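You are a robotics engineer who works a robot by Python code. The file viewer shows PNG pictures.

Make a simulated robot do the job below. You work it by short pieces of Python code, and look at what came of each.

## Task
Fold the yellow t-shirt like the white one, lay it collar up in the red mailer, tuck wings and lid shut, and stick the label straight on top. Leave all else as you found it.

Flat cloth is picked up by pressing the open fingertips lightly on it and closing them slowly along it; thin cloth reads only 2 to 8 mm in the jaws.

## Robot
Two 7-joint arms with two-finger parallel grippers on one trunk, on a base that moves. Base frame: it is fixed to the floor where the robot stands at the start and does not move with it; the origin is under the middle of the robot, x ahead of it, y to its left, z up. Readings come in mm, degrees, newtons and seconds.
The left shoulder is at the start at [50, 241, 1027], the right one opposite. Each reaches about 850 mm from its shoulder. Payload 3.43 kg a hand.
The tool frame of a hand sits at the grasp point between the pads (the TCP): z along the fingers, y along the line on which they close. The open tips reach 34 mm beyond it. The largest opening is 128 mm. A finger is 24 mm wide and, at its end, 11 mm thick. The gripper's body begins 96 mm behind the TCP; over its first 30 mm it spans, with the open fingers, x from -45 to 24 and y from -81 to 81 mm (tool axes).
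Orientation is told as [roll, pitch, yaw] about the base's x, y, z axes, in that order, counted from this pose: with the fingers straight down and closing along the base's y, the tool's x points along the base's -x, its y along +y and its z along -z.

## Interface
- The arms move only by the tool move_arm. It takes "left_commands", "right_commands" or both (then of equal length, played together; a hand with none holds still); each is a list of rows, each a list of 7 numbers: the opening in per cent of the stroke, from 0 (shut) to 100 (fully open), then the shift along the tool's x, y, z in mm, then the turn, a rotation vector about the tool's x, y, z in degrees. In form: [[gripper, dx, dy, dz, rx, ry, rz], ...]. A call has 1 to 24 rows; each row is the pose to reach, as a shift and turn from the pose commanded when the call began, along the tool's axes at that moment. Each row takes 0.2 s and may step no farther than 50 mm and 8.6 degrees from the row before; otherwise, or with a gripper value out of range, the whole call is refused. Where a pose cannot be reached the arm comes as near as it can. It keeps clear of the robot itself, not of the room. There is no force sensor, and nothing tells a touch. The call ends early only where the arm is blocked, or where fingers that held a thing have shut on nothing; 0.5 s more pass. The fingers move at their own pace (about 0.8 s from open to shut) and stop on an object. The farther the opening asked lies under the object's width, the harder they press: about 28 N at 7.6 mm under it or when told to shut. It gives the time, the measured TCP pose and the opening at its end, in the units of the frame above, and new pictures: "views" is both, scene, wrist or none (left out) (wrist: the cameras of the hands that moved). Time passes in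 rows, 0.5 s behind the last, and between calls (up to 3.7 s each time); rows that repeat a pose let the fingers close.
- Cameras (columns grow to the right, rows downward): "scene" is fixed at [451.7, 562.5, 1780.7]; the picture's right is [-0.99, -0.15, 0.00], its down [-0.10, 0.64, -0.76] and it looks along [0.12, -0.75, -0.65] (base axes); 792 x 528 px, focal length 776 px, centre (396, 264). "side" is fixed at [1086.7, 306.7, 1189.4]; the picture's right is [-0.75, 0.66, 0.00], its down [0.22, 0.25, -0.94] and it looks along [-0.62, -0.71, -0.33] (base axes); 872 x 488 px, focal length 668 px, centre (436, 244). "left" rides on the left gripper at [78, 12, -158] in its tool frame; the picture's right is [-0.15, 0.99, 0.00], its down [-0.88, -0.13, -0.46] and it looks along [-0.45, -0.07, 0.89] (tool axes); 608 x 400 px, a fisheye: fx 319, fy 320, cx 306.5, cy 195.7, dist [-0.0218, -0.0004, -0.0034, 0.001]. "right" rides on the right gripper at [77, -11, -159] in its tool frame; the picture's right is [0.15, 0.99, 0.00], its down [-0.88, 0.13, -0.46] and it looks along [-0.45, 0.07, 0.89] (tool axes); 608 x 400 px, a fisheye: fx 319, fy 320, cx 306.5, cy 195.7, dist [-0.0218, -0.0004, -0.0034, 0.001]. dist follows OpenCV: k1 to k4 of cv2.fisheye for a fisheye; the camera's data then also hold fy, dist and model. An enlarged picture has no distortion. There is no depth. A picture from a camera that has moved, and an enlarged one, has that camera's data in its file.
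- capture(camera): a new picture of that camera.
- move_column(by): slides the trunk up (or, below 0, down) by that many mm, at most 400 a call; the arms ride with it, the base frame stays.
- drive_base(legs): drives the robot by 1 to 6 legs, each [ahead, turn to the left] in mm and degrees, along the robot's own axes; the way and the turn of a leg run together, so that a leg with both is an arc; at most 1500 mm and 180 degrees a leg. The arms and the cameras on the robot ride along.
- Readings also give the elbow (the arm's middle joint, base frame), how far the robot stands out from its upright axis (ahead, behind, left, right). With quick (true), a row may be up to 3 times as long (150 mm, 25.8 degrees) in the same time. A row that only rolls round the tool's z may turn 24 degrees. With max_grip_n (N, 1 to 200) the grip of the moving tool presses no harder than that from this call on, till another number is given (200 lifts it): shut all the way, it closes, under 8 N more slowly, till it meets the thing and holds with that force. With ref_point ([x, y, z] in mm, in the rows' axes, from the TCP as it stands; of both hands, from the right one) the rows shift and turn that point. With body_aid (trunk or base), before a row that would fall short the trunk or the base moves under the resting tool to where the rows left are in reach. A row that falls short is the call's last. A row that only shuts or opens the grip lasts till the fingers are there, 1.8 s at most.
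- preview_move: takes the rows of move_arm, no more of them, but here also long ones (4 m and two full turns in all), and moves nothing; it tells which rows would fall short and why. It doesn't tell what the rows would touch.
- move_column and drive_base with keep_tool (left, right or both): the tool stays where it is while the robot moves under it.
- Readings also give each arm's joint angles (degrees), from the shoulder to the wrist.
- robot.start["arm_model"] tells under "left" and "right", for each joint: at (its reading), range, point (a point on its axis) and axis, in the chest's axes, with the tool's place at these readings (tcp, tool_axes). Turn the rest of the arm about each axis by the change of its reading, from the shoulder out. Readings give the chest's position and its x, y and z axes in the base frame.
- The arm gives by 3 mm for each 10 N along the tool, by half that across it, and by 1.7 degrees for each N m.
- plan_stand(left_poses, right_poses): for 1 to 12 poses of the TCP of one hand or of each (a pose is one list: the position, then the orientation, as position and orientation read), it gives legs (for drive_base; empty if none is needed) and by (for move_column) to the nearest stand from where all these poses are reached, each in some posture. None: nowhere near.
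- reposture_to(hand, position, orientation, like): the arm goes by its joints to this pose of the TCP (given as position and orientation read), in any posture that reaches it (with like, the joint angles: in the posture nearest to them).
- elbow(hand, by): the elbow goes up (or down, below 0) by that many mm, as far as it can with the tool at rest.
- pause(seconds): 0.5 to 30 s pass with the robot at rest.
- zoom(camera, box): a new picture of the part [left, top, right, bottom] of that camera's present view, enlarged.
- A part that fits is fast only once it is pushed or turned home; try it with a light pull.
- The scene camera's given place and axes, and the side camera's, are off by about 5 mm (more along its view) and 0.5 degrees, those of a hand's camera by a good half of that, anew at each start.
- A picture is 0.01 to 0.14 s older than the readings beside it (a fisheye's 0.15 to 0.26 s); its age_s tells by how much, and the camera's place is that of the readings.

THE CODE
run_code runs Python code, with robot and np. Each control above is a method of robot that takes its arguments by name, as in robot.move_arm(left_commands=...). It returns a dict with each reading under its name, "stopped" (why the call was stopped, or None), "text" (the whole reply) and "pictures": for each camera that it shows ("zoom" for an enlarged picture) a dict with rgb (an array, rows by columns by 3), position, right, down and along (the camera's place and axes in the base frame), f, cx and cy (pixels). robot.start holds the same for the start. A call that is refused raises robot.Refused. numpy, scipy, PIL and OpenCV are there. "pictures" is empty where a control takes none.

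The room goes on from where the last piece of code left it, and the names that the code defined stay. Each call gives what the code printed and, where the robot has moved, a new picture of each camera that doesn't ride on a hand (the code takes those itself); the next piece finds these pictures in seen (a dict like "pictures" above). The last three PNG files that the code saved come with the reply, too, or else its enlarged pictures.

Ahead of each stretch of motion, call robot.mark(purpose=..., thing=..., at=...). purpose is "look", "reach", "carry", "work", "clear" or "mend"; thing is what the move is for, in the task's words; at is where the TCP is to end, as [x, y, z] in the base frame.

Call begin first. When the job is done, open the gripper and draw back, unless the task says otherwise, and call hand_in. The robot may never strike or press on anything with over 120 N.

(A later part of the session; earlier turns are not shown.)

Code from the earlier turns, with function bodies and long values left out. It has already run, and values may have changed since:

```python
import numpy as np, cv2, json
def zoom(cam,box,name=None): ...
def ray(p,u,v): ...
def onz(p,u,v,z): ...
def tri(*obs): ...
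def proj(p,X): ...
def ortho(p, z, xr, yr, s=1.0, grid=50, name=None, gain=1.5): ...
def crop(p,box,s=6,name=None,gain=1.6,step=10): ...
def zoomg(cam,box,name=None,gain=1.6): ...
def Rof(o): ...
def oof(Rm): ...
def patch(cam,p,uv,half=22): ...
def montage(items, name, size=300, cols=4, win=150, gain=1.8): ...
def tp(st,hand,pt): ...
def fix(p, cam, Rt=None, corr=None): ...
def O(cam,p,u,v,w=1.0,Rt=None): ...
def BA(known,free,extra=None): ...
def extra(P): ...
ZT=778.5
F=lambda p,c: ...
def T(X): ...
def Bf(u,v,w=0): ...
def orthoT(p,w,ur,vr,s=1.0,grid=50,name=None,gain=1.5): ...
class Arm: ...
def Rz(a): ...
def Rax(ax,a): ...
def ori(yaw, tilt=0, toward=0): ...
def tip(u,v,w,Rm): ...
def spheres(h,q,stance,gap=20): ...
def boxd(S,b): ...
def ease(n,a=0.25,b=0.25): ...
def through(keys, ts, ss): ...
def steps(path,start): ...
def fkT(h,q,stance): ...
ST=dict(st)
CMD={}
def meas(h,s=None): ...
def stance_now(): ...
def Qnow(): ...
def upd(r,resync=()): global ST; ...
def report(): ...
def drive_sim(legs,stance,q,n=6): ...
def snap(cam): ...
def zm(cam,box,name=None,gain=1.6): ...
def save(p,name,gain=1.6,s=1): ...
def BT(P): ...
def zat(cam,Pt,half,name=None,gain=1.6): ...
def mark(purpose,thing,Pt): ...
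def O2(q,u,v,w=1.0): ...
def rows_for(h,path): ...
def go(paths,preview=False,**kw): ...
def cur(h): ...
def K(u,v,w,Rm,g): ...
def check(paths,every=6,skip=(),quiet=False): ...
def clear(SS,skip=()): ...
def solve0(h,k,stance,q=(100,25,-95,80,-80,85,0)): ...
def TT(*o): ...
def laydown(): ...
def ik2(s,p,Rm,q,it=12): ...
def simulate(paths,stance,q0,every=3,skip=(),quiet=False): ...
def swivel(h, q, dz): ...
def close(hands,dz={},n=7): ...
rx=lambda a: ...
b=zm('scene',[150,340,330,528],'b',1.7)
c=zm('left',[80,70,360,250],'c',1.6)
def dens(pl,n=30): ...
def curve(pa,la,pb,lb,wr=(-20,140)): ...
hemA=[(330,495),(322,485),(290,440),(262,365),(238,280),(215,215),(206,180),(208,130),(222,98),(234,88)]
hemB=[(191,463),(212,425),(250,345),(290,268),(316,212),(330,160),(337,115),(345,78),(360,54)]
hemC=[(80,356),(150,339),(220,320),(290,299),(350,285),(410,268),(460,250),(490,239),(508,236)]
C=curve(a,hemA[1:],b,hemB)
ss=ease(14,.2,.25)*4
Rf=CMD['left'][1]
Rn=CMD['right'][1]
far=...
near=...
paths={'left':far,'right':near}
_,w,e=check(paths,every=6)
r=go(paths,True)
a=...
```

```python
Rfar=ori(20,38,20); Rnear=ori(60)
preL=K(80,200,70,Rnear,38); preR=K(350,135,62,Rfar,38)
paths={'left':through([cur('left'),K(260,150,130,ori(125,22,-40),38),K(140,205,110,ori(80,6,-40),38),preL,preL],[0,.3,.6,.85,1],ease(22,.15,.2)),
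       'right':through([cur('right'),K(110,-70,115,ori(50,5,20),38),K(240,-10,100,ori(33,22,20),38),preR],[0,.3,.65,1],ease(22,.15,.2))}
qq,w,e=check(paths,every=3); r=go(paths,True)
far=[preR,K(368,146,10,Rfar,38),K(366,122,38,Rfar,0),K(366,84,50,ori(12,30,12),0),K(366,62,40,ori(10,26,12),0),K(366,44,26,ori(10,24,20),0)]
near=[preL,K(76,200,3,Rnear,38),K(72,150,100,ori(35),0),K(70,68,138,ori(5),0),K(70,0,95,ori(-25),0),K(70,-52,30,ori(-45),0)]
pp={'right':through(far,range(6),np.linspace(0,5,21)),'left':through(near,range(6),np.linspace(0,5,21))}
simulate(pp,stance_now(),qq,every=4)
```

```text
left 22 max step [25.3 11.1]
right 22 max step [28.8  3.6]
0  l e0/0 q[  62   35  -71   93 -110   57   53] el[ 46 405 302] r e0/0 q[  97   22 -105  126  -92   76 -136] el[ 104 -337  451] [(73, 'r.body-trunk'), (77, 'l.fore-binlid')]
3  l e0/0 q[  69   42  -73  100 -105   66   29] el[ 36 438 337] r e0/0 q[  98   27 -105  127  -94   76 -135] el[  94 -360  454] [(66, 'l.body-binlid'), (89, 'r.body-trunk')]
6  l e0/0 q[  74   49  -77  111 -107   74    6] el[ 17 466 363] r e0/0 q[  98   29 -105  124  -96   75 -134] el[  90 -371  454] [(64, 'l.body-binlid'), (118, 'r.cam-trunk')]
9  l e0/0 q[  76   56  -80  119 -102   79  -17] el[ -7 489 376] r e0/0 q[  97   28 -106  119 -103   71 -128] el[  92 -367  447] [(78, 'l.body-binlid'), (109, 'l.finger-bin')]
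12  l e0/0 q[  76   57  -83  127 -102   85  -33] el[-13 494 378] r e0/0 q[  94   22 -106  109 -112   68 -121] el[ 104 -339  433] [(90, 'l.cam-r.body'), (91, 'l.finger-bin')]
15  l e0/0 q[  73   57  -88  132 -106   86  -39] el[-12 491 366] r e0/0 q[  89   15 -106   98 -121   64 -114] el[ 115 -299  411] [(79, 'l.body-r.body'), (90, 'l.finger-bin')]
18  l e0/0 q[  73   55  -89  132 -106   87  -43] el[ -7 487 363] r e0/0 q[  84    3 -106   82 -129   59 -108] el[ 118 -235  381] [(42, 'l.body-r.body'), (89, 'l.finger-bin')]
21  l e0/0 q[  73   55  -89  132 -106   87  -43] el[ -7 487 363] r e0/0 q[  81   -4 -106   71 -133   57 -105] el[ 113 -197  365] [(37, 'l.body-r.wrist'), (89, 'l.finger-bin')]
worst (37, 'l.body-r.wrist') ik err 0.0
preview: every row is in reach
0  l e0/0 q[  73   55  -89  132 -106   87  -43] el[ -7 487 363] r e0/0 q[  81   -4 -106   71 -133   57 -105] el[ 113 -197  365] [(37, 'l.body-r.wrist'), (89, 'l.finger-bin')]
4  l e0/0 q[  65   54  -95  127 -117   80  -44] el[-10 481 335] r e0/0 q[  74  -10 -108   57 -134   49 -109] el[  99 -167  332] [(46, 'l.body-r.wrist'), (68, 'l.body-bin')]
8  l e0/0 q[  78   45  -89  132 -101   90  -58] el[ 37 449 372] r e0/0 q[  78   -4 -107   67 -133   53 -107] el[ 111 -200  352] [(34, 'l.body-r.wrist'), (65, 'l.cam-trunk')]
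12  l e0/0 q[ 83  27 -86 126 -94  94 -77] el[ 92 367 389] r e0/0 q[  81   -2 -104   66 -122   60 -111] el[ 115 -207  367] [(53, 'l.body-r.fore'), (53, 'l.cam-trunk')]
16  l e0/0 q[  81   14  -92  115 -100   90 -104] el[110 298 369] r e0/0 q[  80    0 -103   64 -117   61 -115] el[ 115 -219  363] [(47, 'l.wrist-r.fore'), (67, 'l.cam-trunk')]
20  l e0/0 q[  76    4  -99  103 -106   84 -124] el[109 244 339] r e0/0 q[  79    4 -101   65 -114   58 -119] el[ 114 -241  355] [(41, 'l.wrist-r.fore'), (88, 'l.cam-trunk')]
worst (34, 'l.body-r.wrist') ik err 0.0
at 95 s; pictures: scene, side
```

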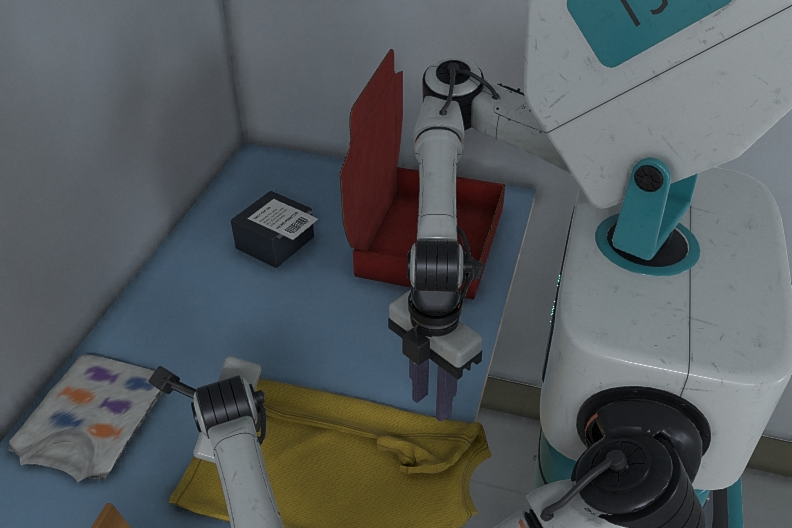

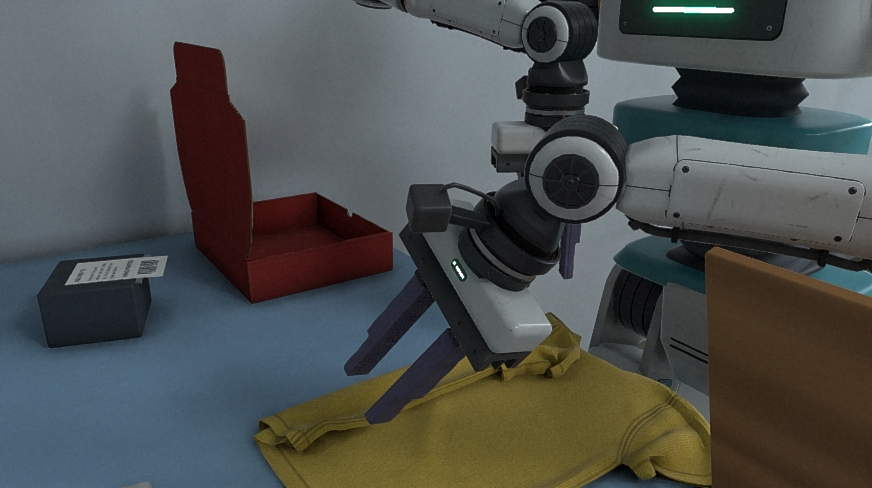

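```python
paths['left']=through([cur('left'),K(255,150,130,ori(135,22,-45),38),K(140,203,108,ori(92,9,-45),38),preL],[0,.33,.66,1],ease(22,.12,.15))
qq,w,e=check(paths,every=99); r=go(paths,True)
if 'every row' in r['text'] and w[0]>15 and steps(paths['left'],cur('left'))[1]<8.6:
    mark('reach','yellow t-shirt',paths['left'][-1][0]); go(paths)
    rB=snap('right'); lB=snap('left'); save(rB,'b',1.8,1.5); save(lB,'a',1.6,1.5); orthoT(lB,4,(-40,220),(60,300),3.2,grid=20,name='o1',gain=1.6)
```

```text
left 22 max step [23.5  8. ]
right 22 max step [28.8  3.6]
0  l e0/0 q[  62   35  -71   93 -110   57   53] el[ 46 406 302] r e0/0 q[  97   22 -105  126  -92   76 -136] el[ 104 -337  451] [(73, 'r.body-trunk'), (77, 'l.fore-binlid')]
21  l e0/0 q[  72   55  -88  132 -106   87  -43] el[ -8 487 361] r e0/0 q[  81   -4 -106   71 -133   57 -105] el[ 113 -197  365] [(37, 'l.body-r.wrist'), (89, 'l.finger-bin')]
worst (37, 'l.body-r.wrist') ik err 0.0
preview: every row is in reach
EXTRA ["left joints allow a turn about the tool's z of: [130.0, -220.0]", "right joints allow a turn about the tool's z of: [300.0, -80.0]"]
t 100.3 stopped None stance [-240.6    1.7    0.2  419.2]
left tip [ 79.3 200.   70. ] meas-cmd [-0.7 -0.   0. ] rot [ 0.1  0.  -0.1] gap 36.0 q [  71   55  -87  132 -106   88  -44] el [ -8. 486. 358.]
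right tip [349.3 135.8  62.1] meas-cmd [-0.7  0.8  0.1] rot [-0.2  0.   0.2] gap 36.0 q [  82   -4 -107   72 -132   56 -105] el [ 114. -196.  368.]
at 100 s; pictures: scene, side, b.png, a.png, o1.png
```

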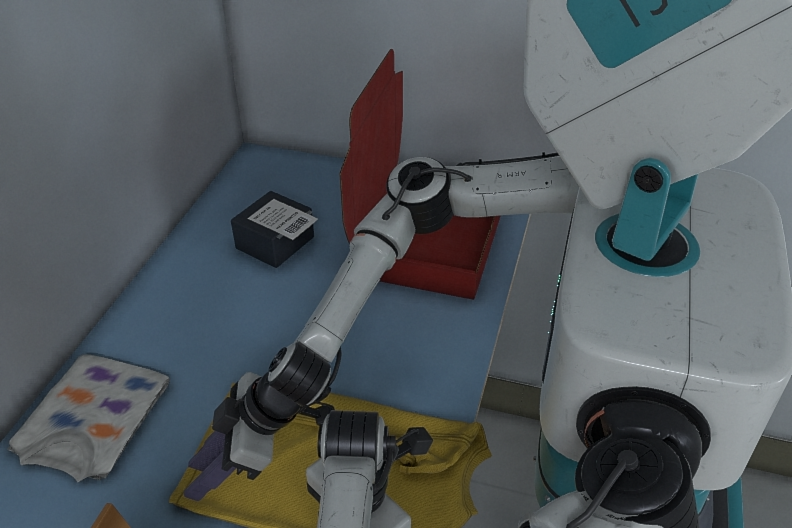

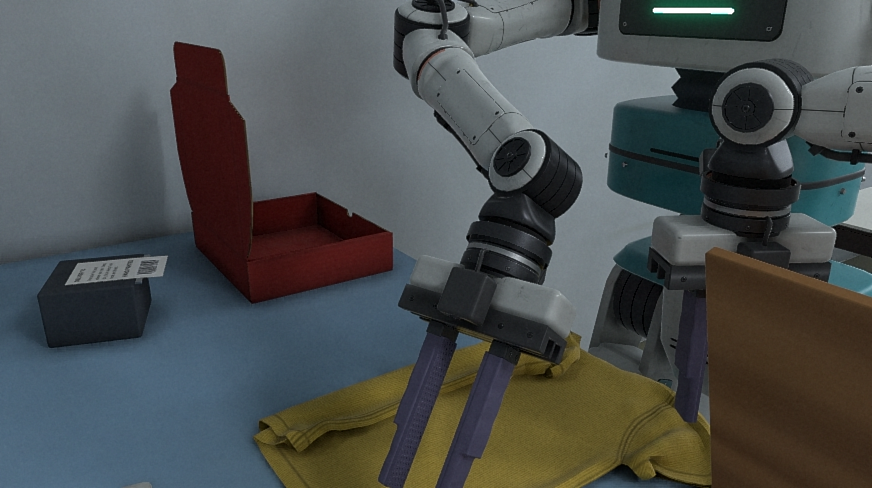

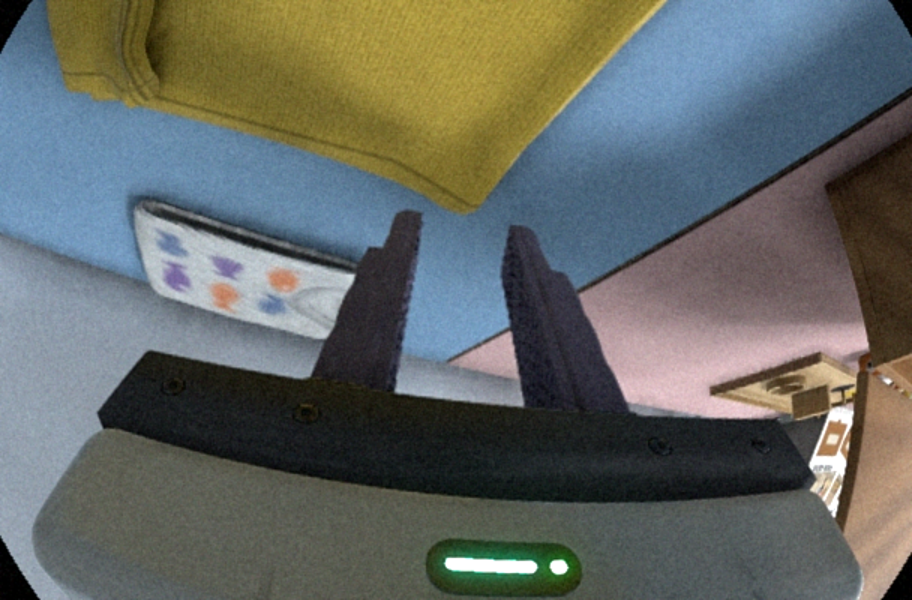

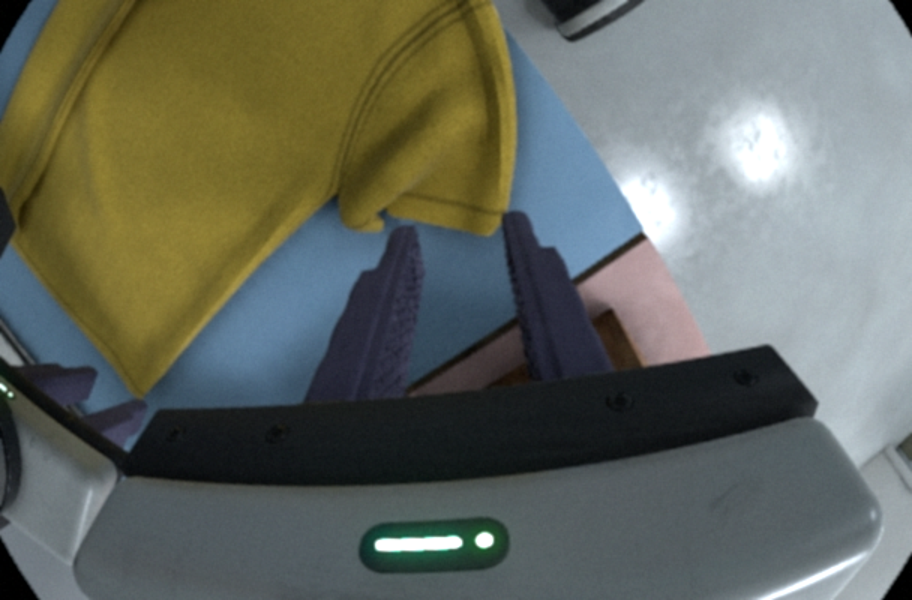

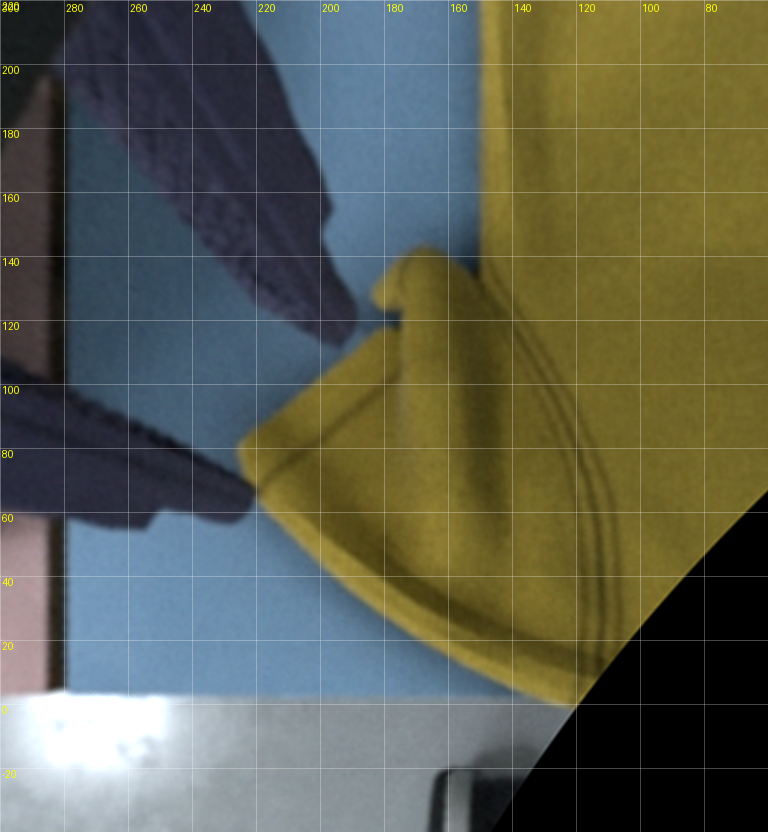

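```python
print('corner',TT((rB,468/1.5,212/1.5),(lB,143/1.5,397/1.5)),TT((rB,468/1.5,212/1.5),(snap('scene'),170,502)))
print(curve(rB,[(490/1.5,190/1.5),(520/1.5,155/1.5),(570/1.5,100/1.5)],lB,[(143/1.5,397/1.5),(200/1.5,331/1.5),(260/1.5,265/1.5),(335/1.5,198/1.5)]))
gL=K(68,201,1.6,ori(48),40); gR=K(372,146,9.2,ori(16,38,16),40)
paths={'left':through([cur('left'),K(69,201,24,ori(49),40),gL],[0,.65,1],ease(9,.2,.35)),'right':through([cur('right'),K(367,145,30,ori(16,38,16),40),gR],[0,.65,1],ease(9,.2,.35))}
qq,w,e=check(paths,every=99); r=go(paths,True)
if 'every row' in r['text'] and w[0]>15:
    mark('reach','yellow t-shirt',paths['left'][-1][0]); go(paths)
    a=zm('left',[200,70,420,290],'a',1.6); b=zm('right',[200,70,420,290],'b',2.0)
```

```text
corner (array([385.7, 153.7,  14.5]), [1.9, 1.9]) (array([386.2, 153.5,  16.7]), [0.1, 0.1])
[[361.7 153.4  17.    0.1]
 [333.3 153.2  14.    0.4]
 [293.6 153.   11.    0.4]]
left 9 max step [10.8  2.5]
right 9 max step [8.6 0.9]
0  l e0/0 q[  71   55  -88  132 -107   87  -44] el[ -9 487 357] r e0/0 q[  81   -5 -107   70 -132   56 -105] el[ 113 -193  366] [(37, 'l.body-r.wrist'), (88, 'l.finger-bin')]
8  l e0/0 q[  64   54  -94  128 -118   80  -55] el[-15 484 332] r e0/0 q[  74  -12 -109   54 -133   51 -106] el[  96 -154  332] [(47, 'l.body-r.wrist'), (58, 'l.body-bin')]
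worst (37, 'l.body-r.wrist') ik err 0.1
preview: every row is in reach
EXTRA ["left joints allow a turn about the tool's z of: [120.0, -250.0]", "right joints allow a turn about the tool's z of: [300.0, -70.0]"]
t 102.5 stopped None stance [-241.1    1.7    0.2  419.4]
left tip [ 67.9 201.    3.4] meas-cmd [-0.2  0.1  1.8] rot [-0.2 -0.2  0.1] gap 38.9 q [  64   55  -94  129 -118   80  -55] el [-17. 485. 332.]
right tip [371.3 146.   10.6] meas-cmd [-0.8  0.1  1.4] rot [-0.2 -0.2 -0. ] gap 39.1 q [  74  -12 -109   54 -133   51 -106] el [  96. -154.  334.]
at 103 s; pictures: scene, side, a.png, b.png
```

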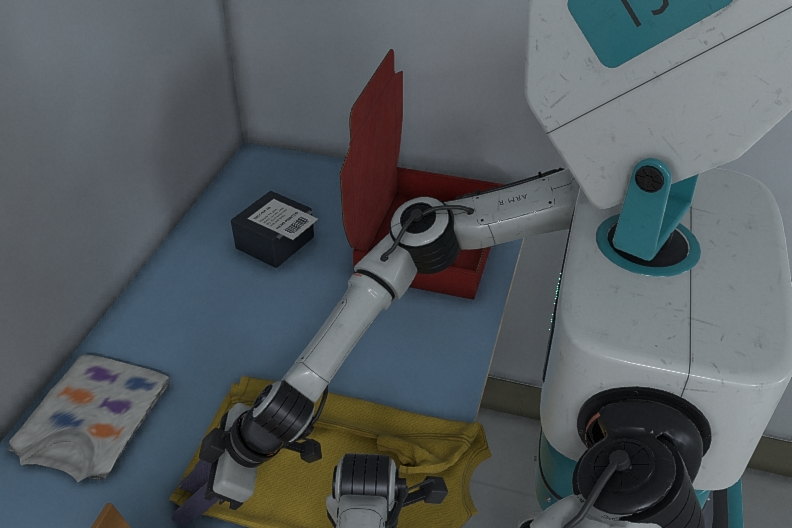

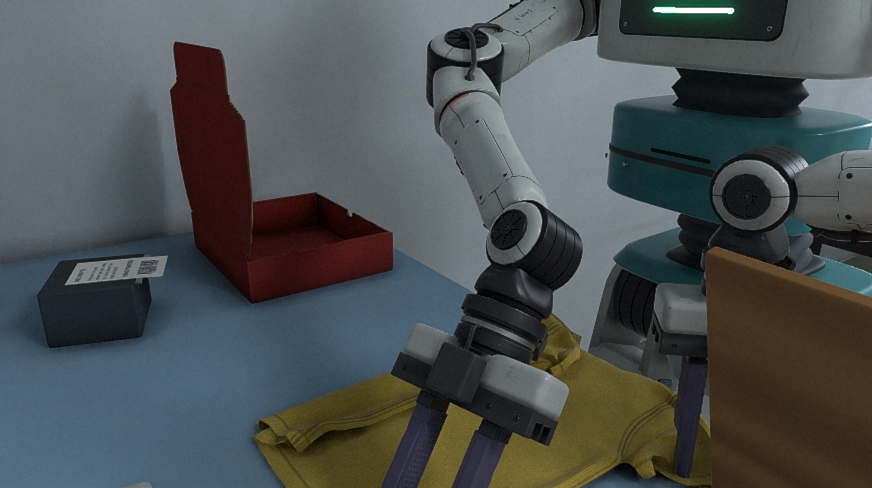

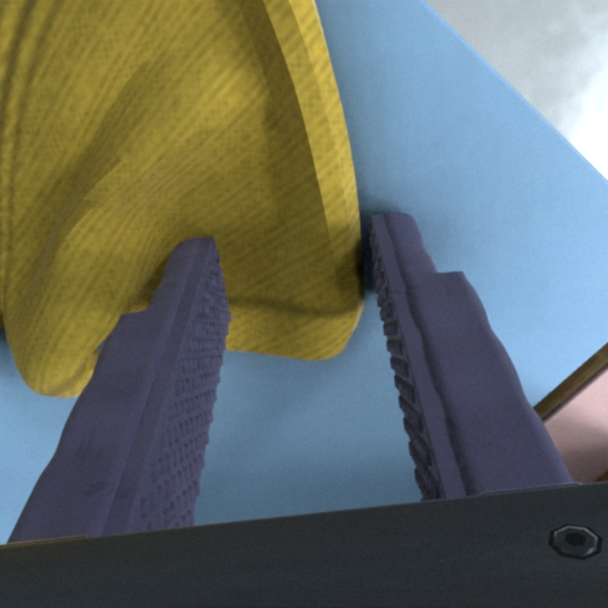

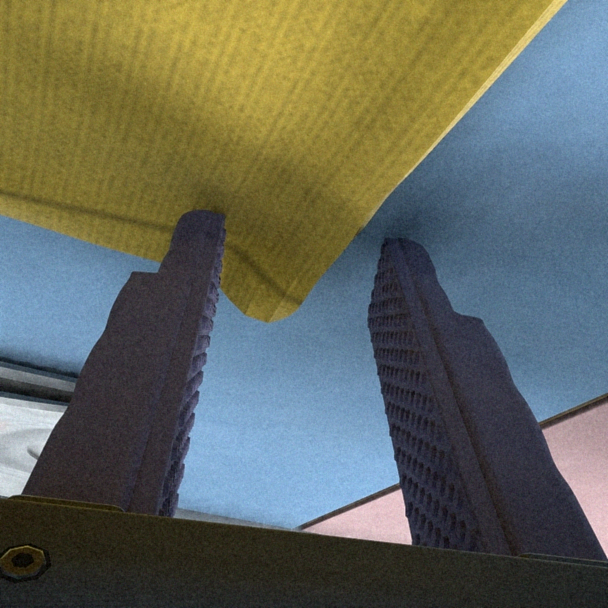

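```python
def close_to(spec,n=6,frac=0.85):
    P={}
    for h,(d,dz) in spec.items():
        p,Rm,g=cur(h); g=ST[h+'_finger_gap']; d=np.array(d,float)
        P[h]=[(p+d*frac*(g-max(gg,3))/2+[0,0,dz],Rm,gg) for gg in list(np.linspace(g,0,n+1)[1:])+[0,0]]
    return go(P)
mark('work','yellow t-shirt',CMD['left'][0])
close_to({'left':((0.743,-0.669,0),0),'right':((0.276,-0.961,0),0)})
a=zm('left',[200,70,420,290],'a',1.6); b=zm('right',[200,70,420,290],'b',2.0)
```

```text
EXTRA ["left joints allow a turn about the tool's z of: [120.0, -250.0]", "right joints allow a turn about the tool's z of: [300.0, -80.0]"]
t 104.2 stopped None stance [-241.3    1.6    0.2  419.3]
left tip [ 78.4 190.7   3.5] meas-cmd [-1.1 -0.2  1.9] rot [ 0.2 -0.2 -0. ] gap 3.2 q [  64   51  -93  126 -117   81  -55] el [ -4. 474. 328.]
right tip [375.5 131.6  10.8] meas-cmd [-0.8  0.2  1.6] rot [ 0.2 -0.1  0.1] gap 3.2 q [  75   -9 -109   57 -134   51 -105] el [ 101. -169.  336.]
at 104 s; pictures: scene, side, a.png, b.png
```

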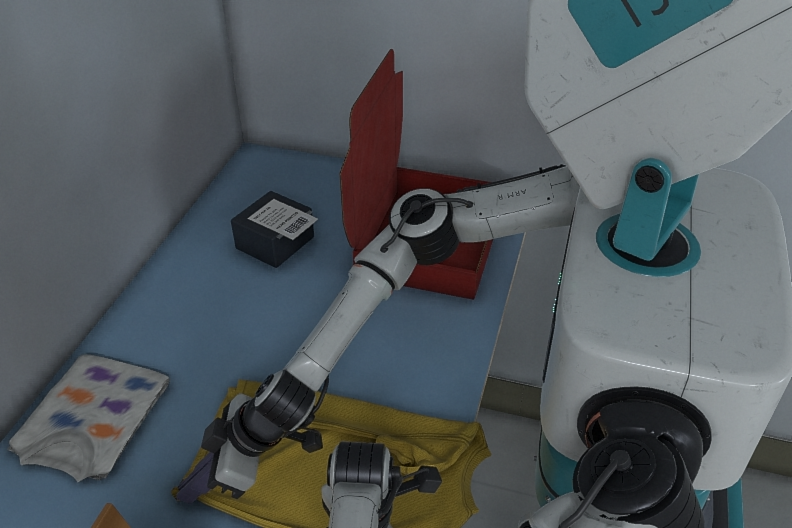

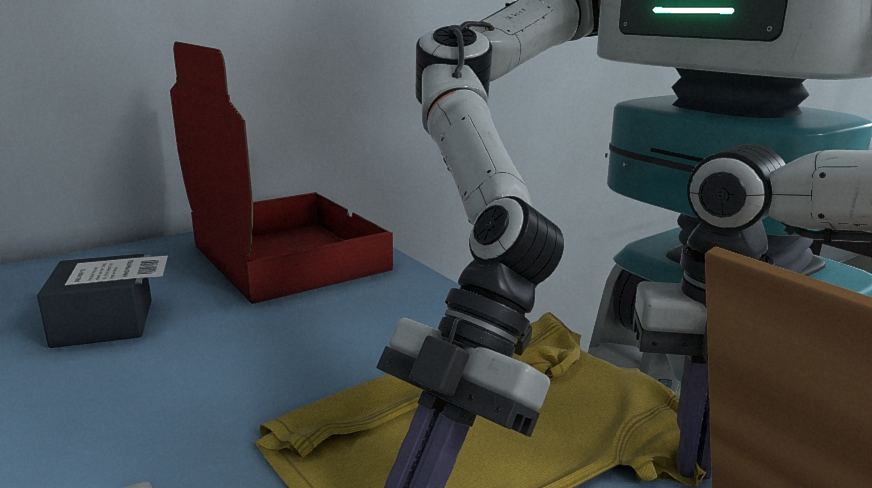

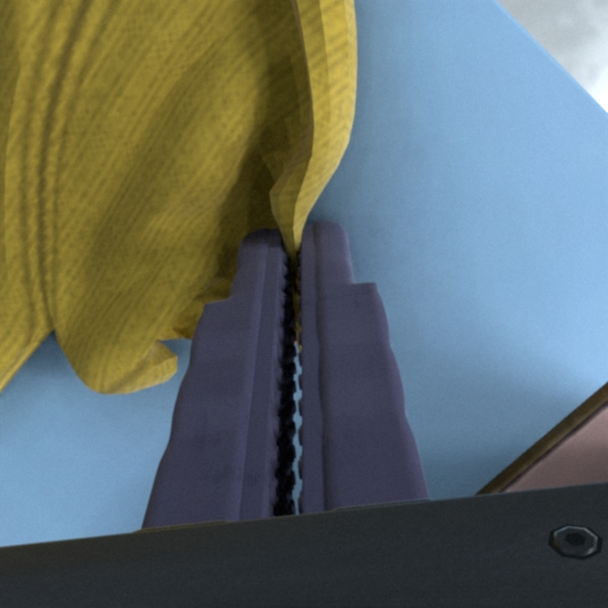

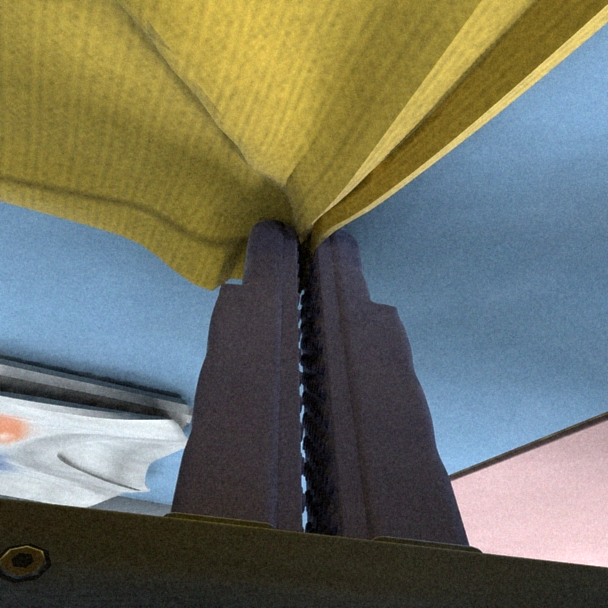

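```python
far=[cur('right'),K(375,124,28,ori(15,36,15),0),K(375,106,44,ori(12,34,13),0),K(375,86,51,ori(9,32,12),0)]
near=[cur('left'),K(75,175,66,ori(38),0),K(71,122,120,ori(20),0),K(70,70,136,ori(2),0)]
ss=ease(12,.25,.25)*3
paths={'right':through(far,range(4),ss),'left':through(near,range(4),ss)}
_,w,e=check(paths,every=5); r=go(paths,True)
if 'every row' in r['text'] and w[0]>15:
    mark('work','yellow t-shirt',paths['left'][-1][0]); go(paths)
    rB=snap('right'); lB=snap('left'); save(rB,'b',1.8,1.5); save(lB,'a',1.6,1.5)
    c=zm('side',[240,270,720,488],'c',1.8)
```

```text
right 12 max step [8.  1.1]
left 12 max step [26.1  5.7]
0  l e0/0 q[  65   52  -93  126 -116   81  -56] el[ -5 474 330] r e0/0 q[  75  -10 -109   56 -133   51 -106] el[ 100 -168  336] [(43, 'l.body-r.wrist'), (68, 'l.body-bin')]
5  l e0/0 q[  76   45  -87  132 -102   91  -65] el[ 33 450 364] r e0/0 q[  79   -7 -106   60 -128   56 -108] el[ 108 -181  354] [(48, 'l.body-r.wrist'), (63, 'l.cam-trunk')]
10  l e0/0 q[ 82  28 -85 126 -95  95 -79] el[ 87 373 380] r e0/0 q[  81   -3 -104   65 -124   59 -107] el[ 113 -204  365] [(54, 'l.cam-trunk'), (56, 'l.body-r.fore')]
11  l e0/0 q[ 82  27 -85 126 -95  95 -80] el[ 89 369 380] r e0/0 q[  81   -3 -104   65 -124   59 -107] el[ 113 -205  365] [(54, 'l.cam-trunk'), (56, 'l.body-r.fore')]
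worst (42, 'l.body-r.wrist') ik err 0.1
preview: every row is in reach
EXTRA ["left joints allow a turn about the tool's z of: [90.0, -250.0]", "right joints allow a turn about the tool's z of: [300.0, -70.0]"]
t 107.2 stopped None stance [-240.6    1.7    0.2  420.1]
left tip [ 69.5  70.  136.1] meas-cmd [-0.4 -0.   0.1] rot [0.1 0.1 0.3] gap 3.2 q [ 82  27 -85 126 -95  95 -80] el [ 90. 369. 382.]
right tip [374.3  85.9  51.4] meas-cmd [-0.8  0.   0.4] rot [-0.2 -0.1 -0. ] gap 3.2 q [  81   -3 -105   65 -124   59 -107] el [ 114. -205.  366.]
at 107 s; pictures: scene, side, b.png, a.png, c.png
```

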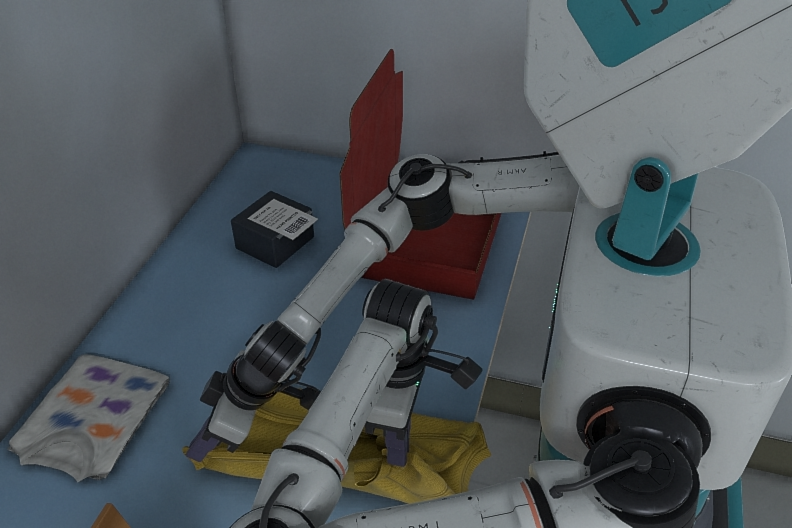

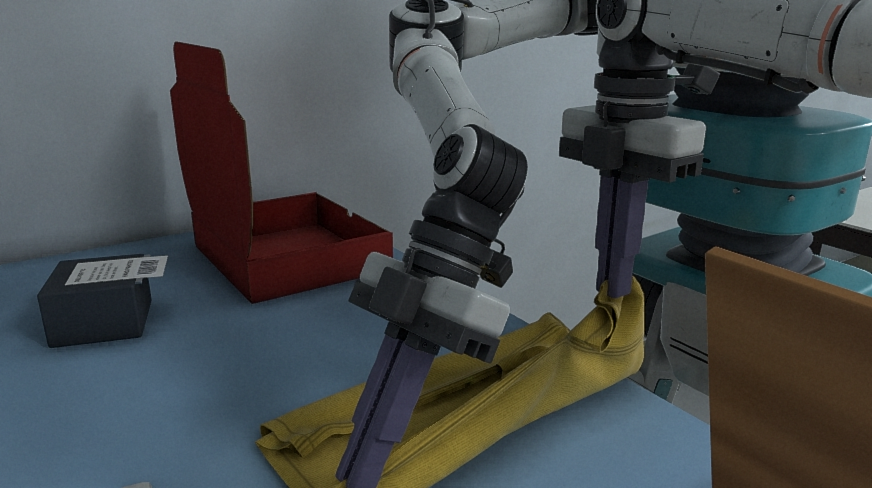

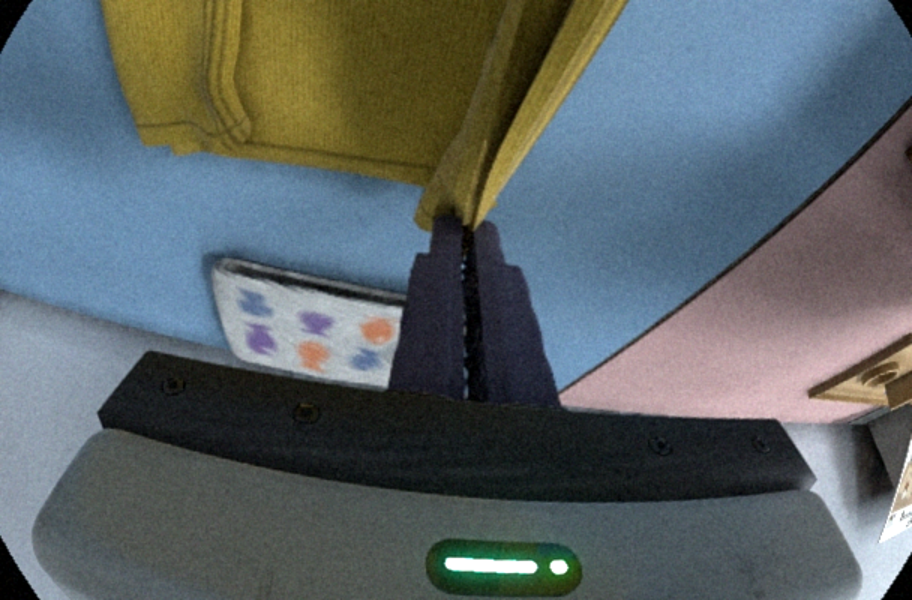

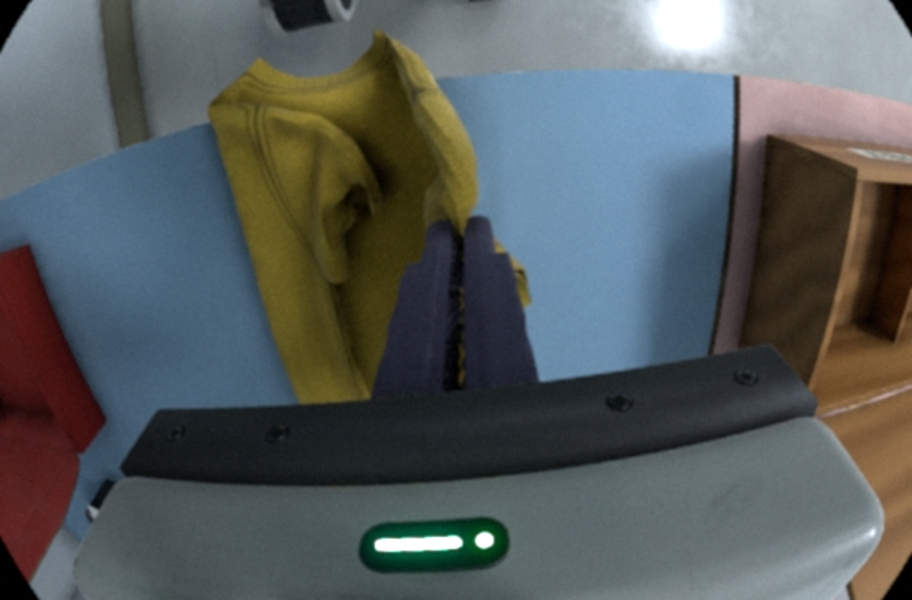

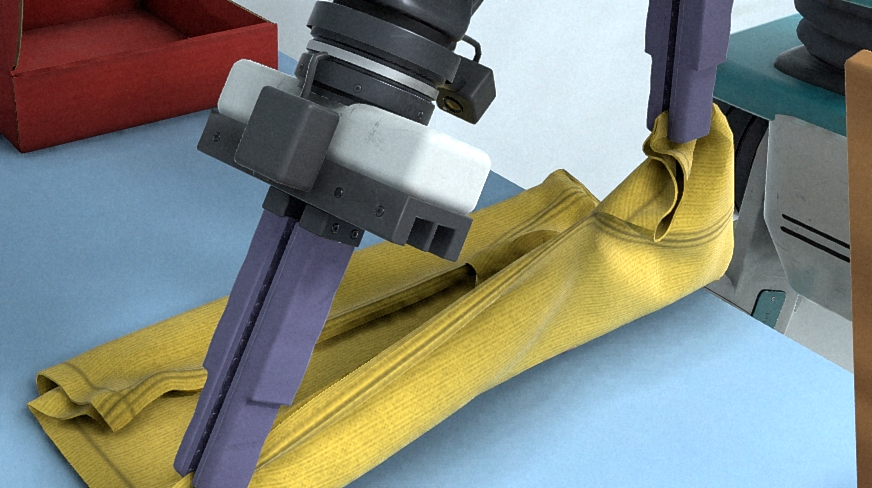

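```python
for uv in((360,487),(420,442),(475,398),(560,352),(640,315),(705,288),(727,272)):
    print(uv,[T(onz(c,*uv,ZT+w)).round()[:2].tolist() for w in(4,12,20,35)])
d=zm('left',[120,0,380,180],'d',1.6)
orthoT(lB,8,(-80,300),(-160,200),2.4,name='o1',gain=1.6,grid=20)
```

```text
(360, 487) [[289.0, 80.0], [294.0, 88.0], [300.0, 96.0], [310.0, 111.0]]
(420, 442) [[244.0, 69.0], [251.0, 77.0], [257.0, 85.0], [269.0, 101.0]]
(475, 398) [[197.0, 56.0], [204.0, 65.0], [212.0, 73.0], [225.0, 89.0]]
(560, 352) [[129.0, 50.0], [137.0, 58.0], [146.0, 67.0], [162.0, 83.0]]
(640, 315) [[62.0, 48.0], [71.0, 57.0], [81.0, 65.0], [100.0, 81.0]]
(705, 288) [[4.0, 49.0], [15.0, 58.0], [26.0, 66.0], [47.0, 82.0]]
(727, 272) [[-23.0, 44.0], [-11.0, 52.0], [0.0, 61.0], [22.0, 77.0]]
at 107 s; pictures: d.png, o1.png
```

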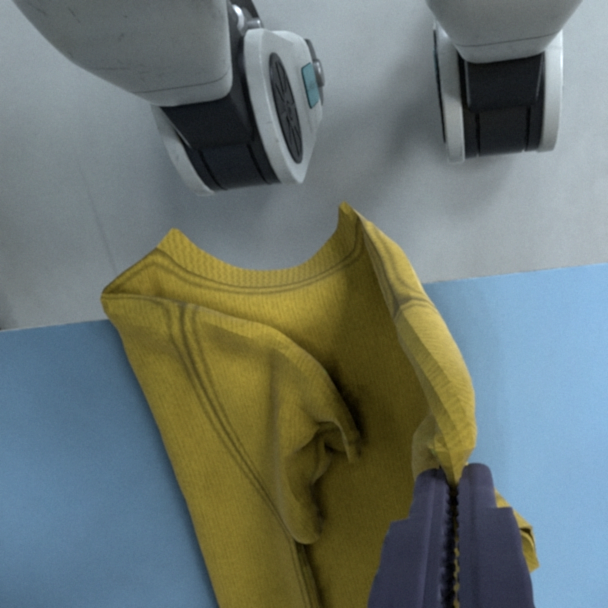

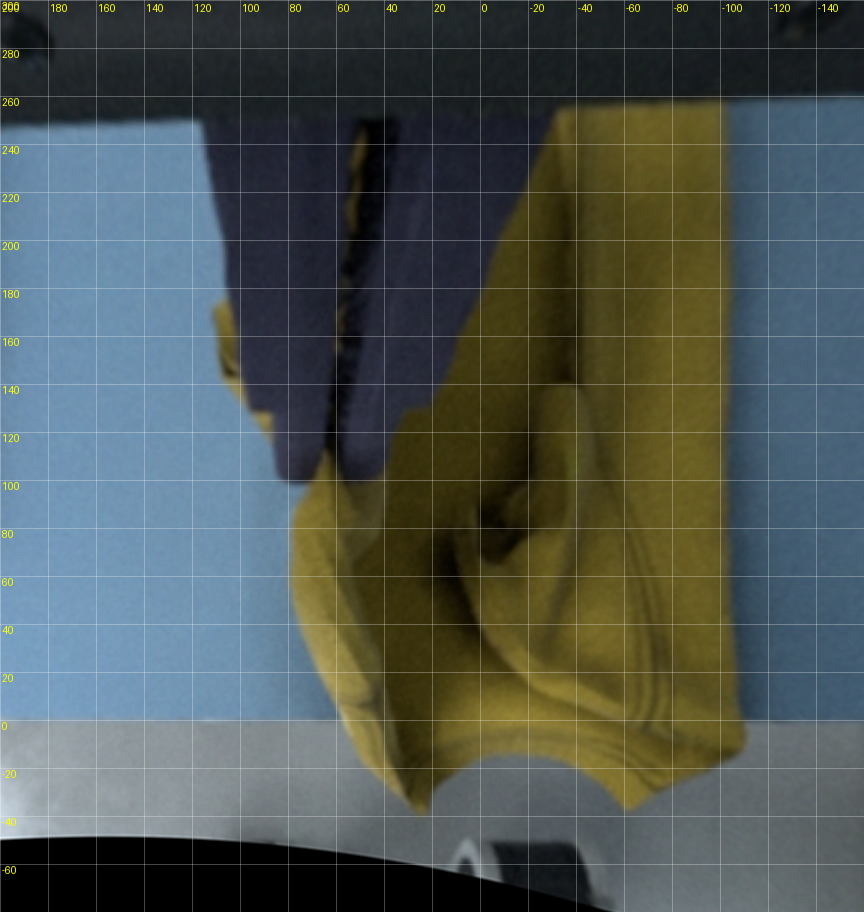

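```python
far=[cur('right'),K(374,84,46,ori(9,30,12),0),K(373,68,40,ori(9,28,16),0),K(372,56,31,ori(9,27,24),0),K(372,46,24,ori(9,27,32),0)]
near=[cur('left'),K(68,88,102,ori(-4),0),K(68,36,92,ori(-22),0),K(70,-6,62,ori(-38),0),K(72,-30,36,ori(-48),0)]
ss=ease(15,.2,.25)*4
paths={'right':through(far,range(5),ss),'left':through(near,range(5),ss)}
_,w,e=check(paths,every=5); r=go(paths,True)
if 'every row' in r['text'] and w[0]>15:
    mark('work','yellow t-shirt',paths['left'][-1][0]); go(paths)
    rB=snap('right'); lB=snap('left'); save(rB,'b',1.8,1.5); orthoT(lB,10,(-80,300),(-160,200),2.4,name='o1',gain=1.6,grid=20)
    c=zm('side',[240,270,720,488],'c',1.8)
    orthoT(snap('scene'),10,(-80,450),(-200,230),2,name='o2',gain=1.6)
```

```text
right 15 max step [7.  1.3]
left 15 max step [21.9  5.9]
0  l e0/0 q[ 81  28 -86 126 -96  95 -81] el[ 88 374 379] r e0/0 q[  81   -3 -104   65 -124   59 -107] el[ 114 -205  366] [(53, 'l.cam-trunk'), (59, 'l.body-r.fore')]
5  l e0/0 q[  78   26  -90  124 -102   91  -96] el[ 90 363 363] r e0/0 q[  80   -1 -103   64 -120   58 -111] el[ 114 -212  363] [(58, 'l.cam-trunk'), (71, 'l.body-r.fore')]
10  l e0/0 q[  76   11  -96  111 -105   87 -119] el[107 286 346] r e0/0 q[  79    5 -102   66 -116   54 -117] el[ 114 -247  354] [(63, 'l.wrist-r.fore'), (83, 'l.cam-trunk')]
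14  l e0/0 q[  75    8  -98  107 -107   85 -128] el[107 267 338] r e0/0 q[  77    8 -100   67 -113   51 -120] el[ 112 -261  349] [(56, 'l.body-r.cam'), (94, 'l.cam-trunk')]
worst (53, 'l.cam-trunk') ik err 0.1
preview: every row is in reach
EXTRA ["left joints allow a turn about the tool's z of: [40.0, -310.0]", "right joints allow a turn about the tool's z of: [320.0, -50.0]"]
t 110.5 stopped None stance [-240.6    1.6    0.2  420.1]
left tip [ 71.9 -30.   36. ] meas-cmd [-0.1 -0.1  0. ] rot [0.1 0.1 0.2] gap 3.2 q [  75    8  -98  107 -107   85 -128] el [108. 266. 338.]
right tip [371.5  45.4  24. ] meas-cmd [-0.5 -0.6  0. ] rot [ 0.  -0.1 -0. ] gap 3.2 q [  78    8 -101   67 -114   51 -120] el [ 112. -263.  350.]
at 111 s; pictures: scene, side, o1.png, c.png, o2.png
```

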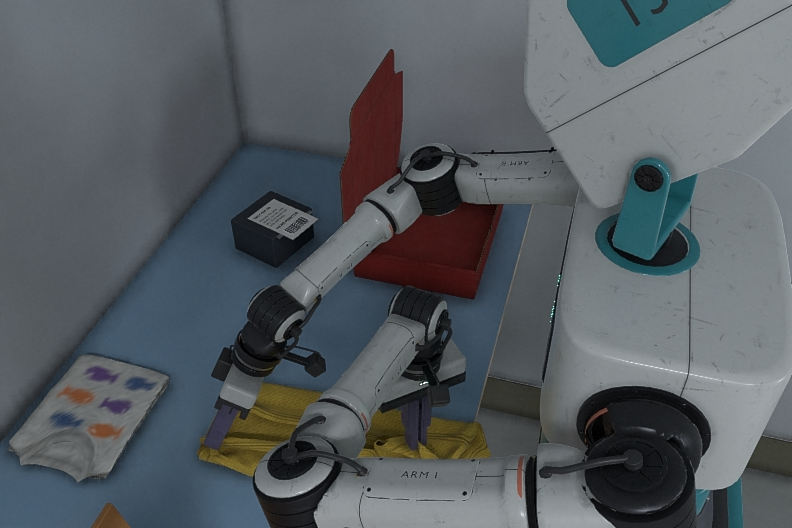

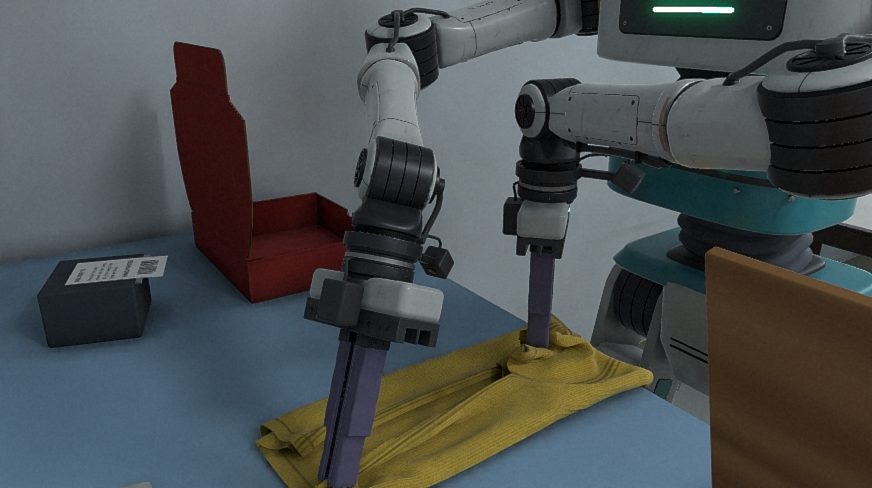

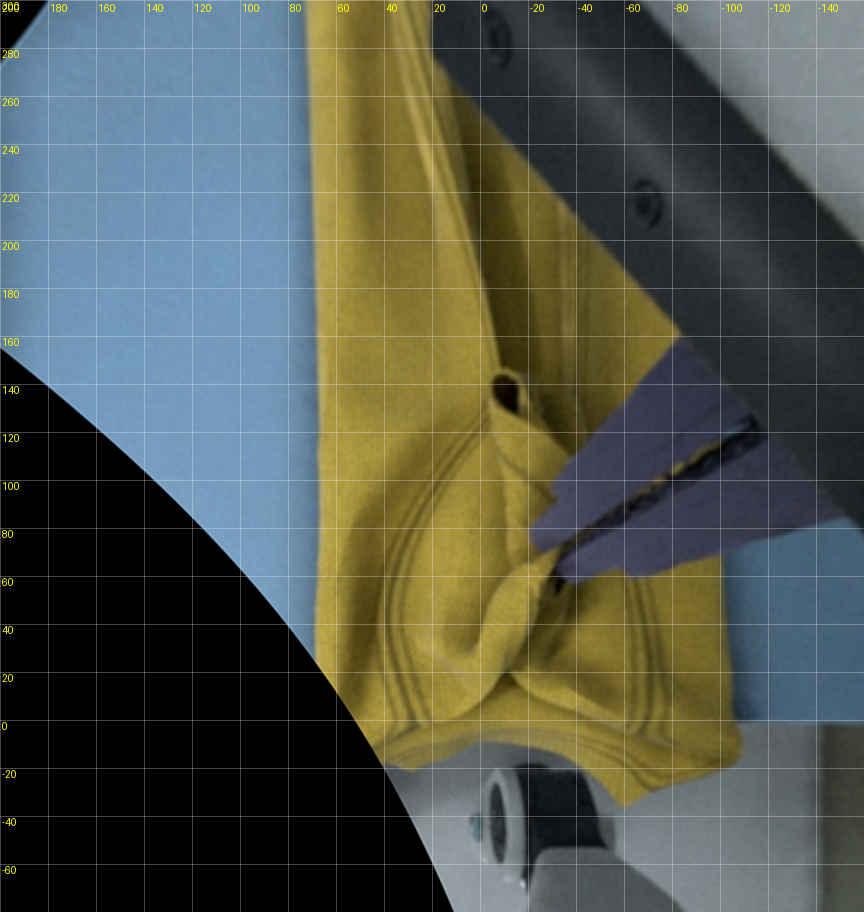

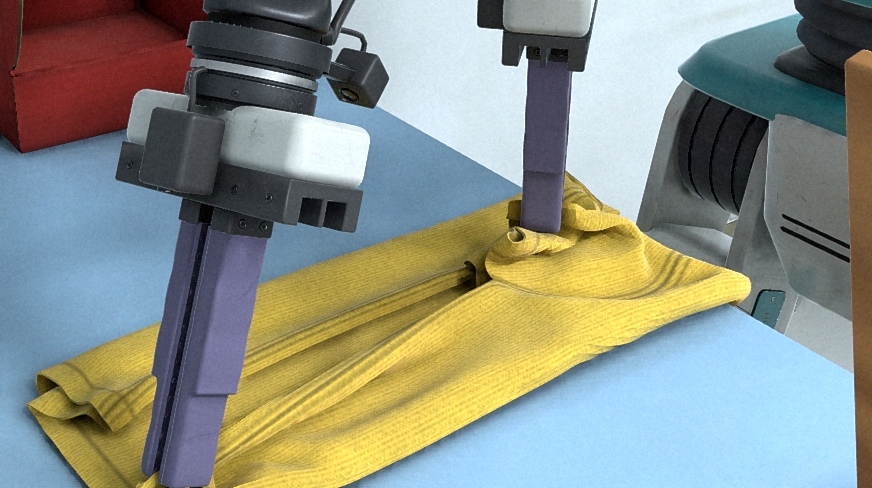

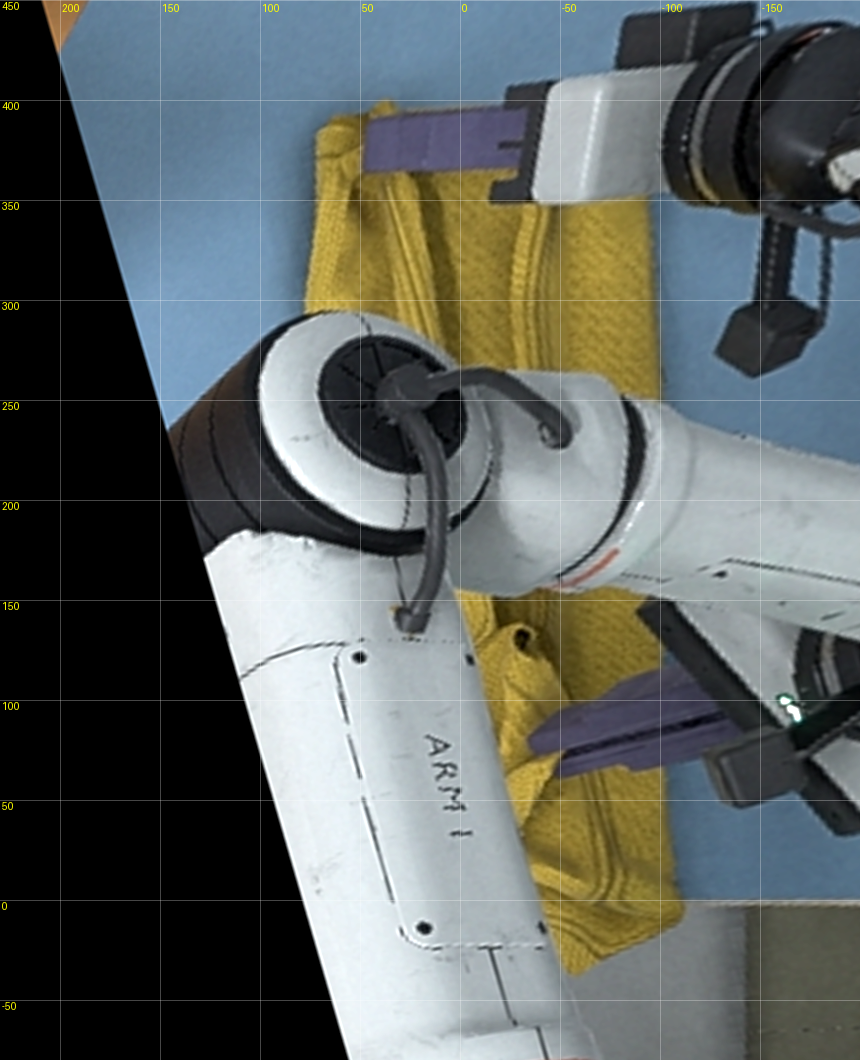

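```python
Rf=CMD['right'][1]; Rn=CMD['left'][1]
far=[K(370,44,23,Rf,0),K(369,42,23,Rf,10),K(369,37,23,Rf,17),K(369,27,23,Rf,19),K(369,14,23,Rf,19),K(369,0,26,Rf,19),K(368,-16,36,Rf,22),K(365,-36,54,Rf,28),K(360,-58,74,Rf,32),K(355,-76,88,Rf,36),K(352,-86,95,Rf,40),K(351,-89,97,Rf,40)]
near=[K(73,-33,35,Rn,0),K(74,-36,35,Rn,12),K(74,-38,36,Rn,24),K(74,-40,40,Rn,32),K(74,-41,50,Rn,34),K(75,-36,68,Rn,34),K(78,-22,90,Rn,34),K(84,0,108,Rn,34),K(92,26,120,Rn,34),K(100,50,126,Rn,34),K(106,66,128,Rn,34),K(108,71,128,Rn,34)]
paths={'right':far,'left':near}
_,w,e=check(paths,every=6); r=go(paths,True)
if 'every row' in r['text'] and w[0]>15:
    mark('clear','yellow t-shirt',paths['right'][-1][0]); go(paths)
    rB=snap('right'); lB=snap('left'); save(rB,'b',1.8,1.5); orthoT(lB,10,(-80,430),(-160,200),2,name='o1',gain=1.6,grid=20)
    c=zm('side',[240,270,720,488],'c',1.8)
```

```text
right 12 max step [30.1  0. ]
left 12 max step [29.7  0. ]
0  l e0/0 q[  75    7  -98  106 -107   85 -128] el[108 264 338] r e0/0 q[  77    8 -101   68 -114   51 -120] el[ 112 -264  349] [(53, 'l.body-r.cam'), (95, 'l.cam-trunk')]
6  l e0/0 q[  80   10  -92  110 -101   90 -128] el[113 277 366] r e0/0 q[  79   19 -101   77 -113   51 -121] el[ 104 -321  361] [(91, 'l.body-r.fore'), (100, 'l.cam-trunk')]
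11  l e0/0 q[  84   28  -88  119  -95   92 -138] el[ 90 371 391] r e0/0 q[  86   34  -99   92 -108   55 -124] el[  78 -395  397] [(119, 'r.fore-wings'), (130, 'l.cam-trunk')]
worst (51, 'l.body-r.cam') ik err 0.0
preview: every row is in reach
EXTRA ["left joints allow a turn about the tool's z of: [30.0, -310.0]", "right joints allow a turn about the tool's z of: [340.0, -50.0]"]
t 113.4 stopped None stance [-240.7    1.7    0.2  420.1]
left tip [107.3  71.3 128.9] meas-cmd [-0.7  0.3  0.9] rot [-0.1  0.1  0.2] gap 32.5 q [  84   28  -88  119  -95   92 -137] el [ 90. 372. 392.]
right tip [351.  -89.5  97.3] meas-cmd [-0.1 -0.6  0.2] rot [ 0.2 -0.2 -0. ] gap 40.3 q [  86   34  -99   92 -109   55 -124] el [  77. -396.  396.]
at 113 s; pictures: scene, side, b.png, o1.png, c.png
```

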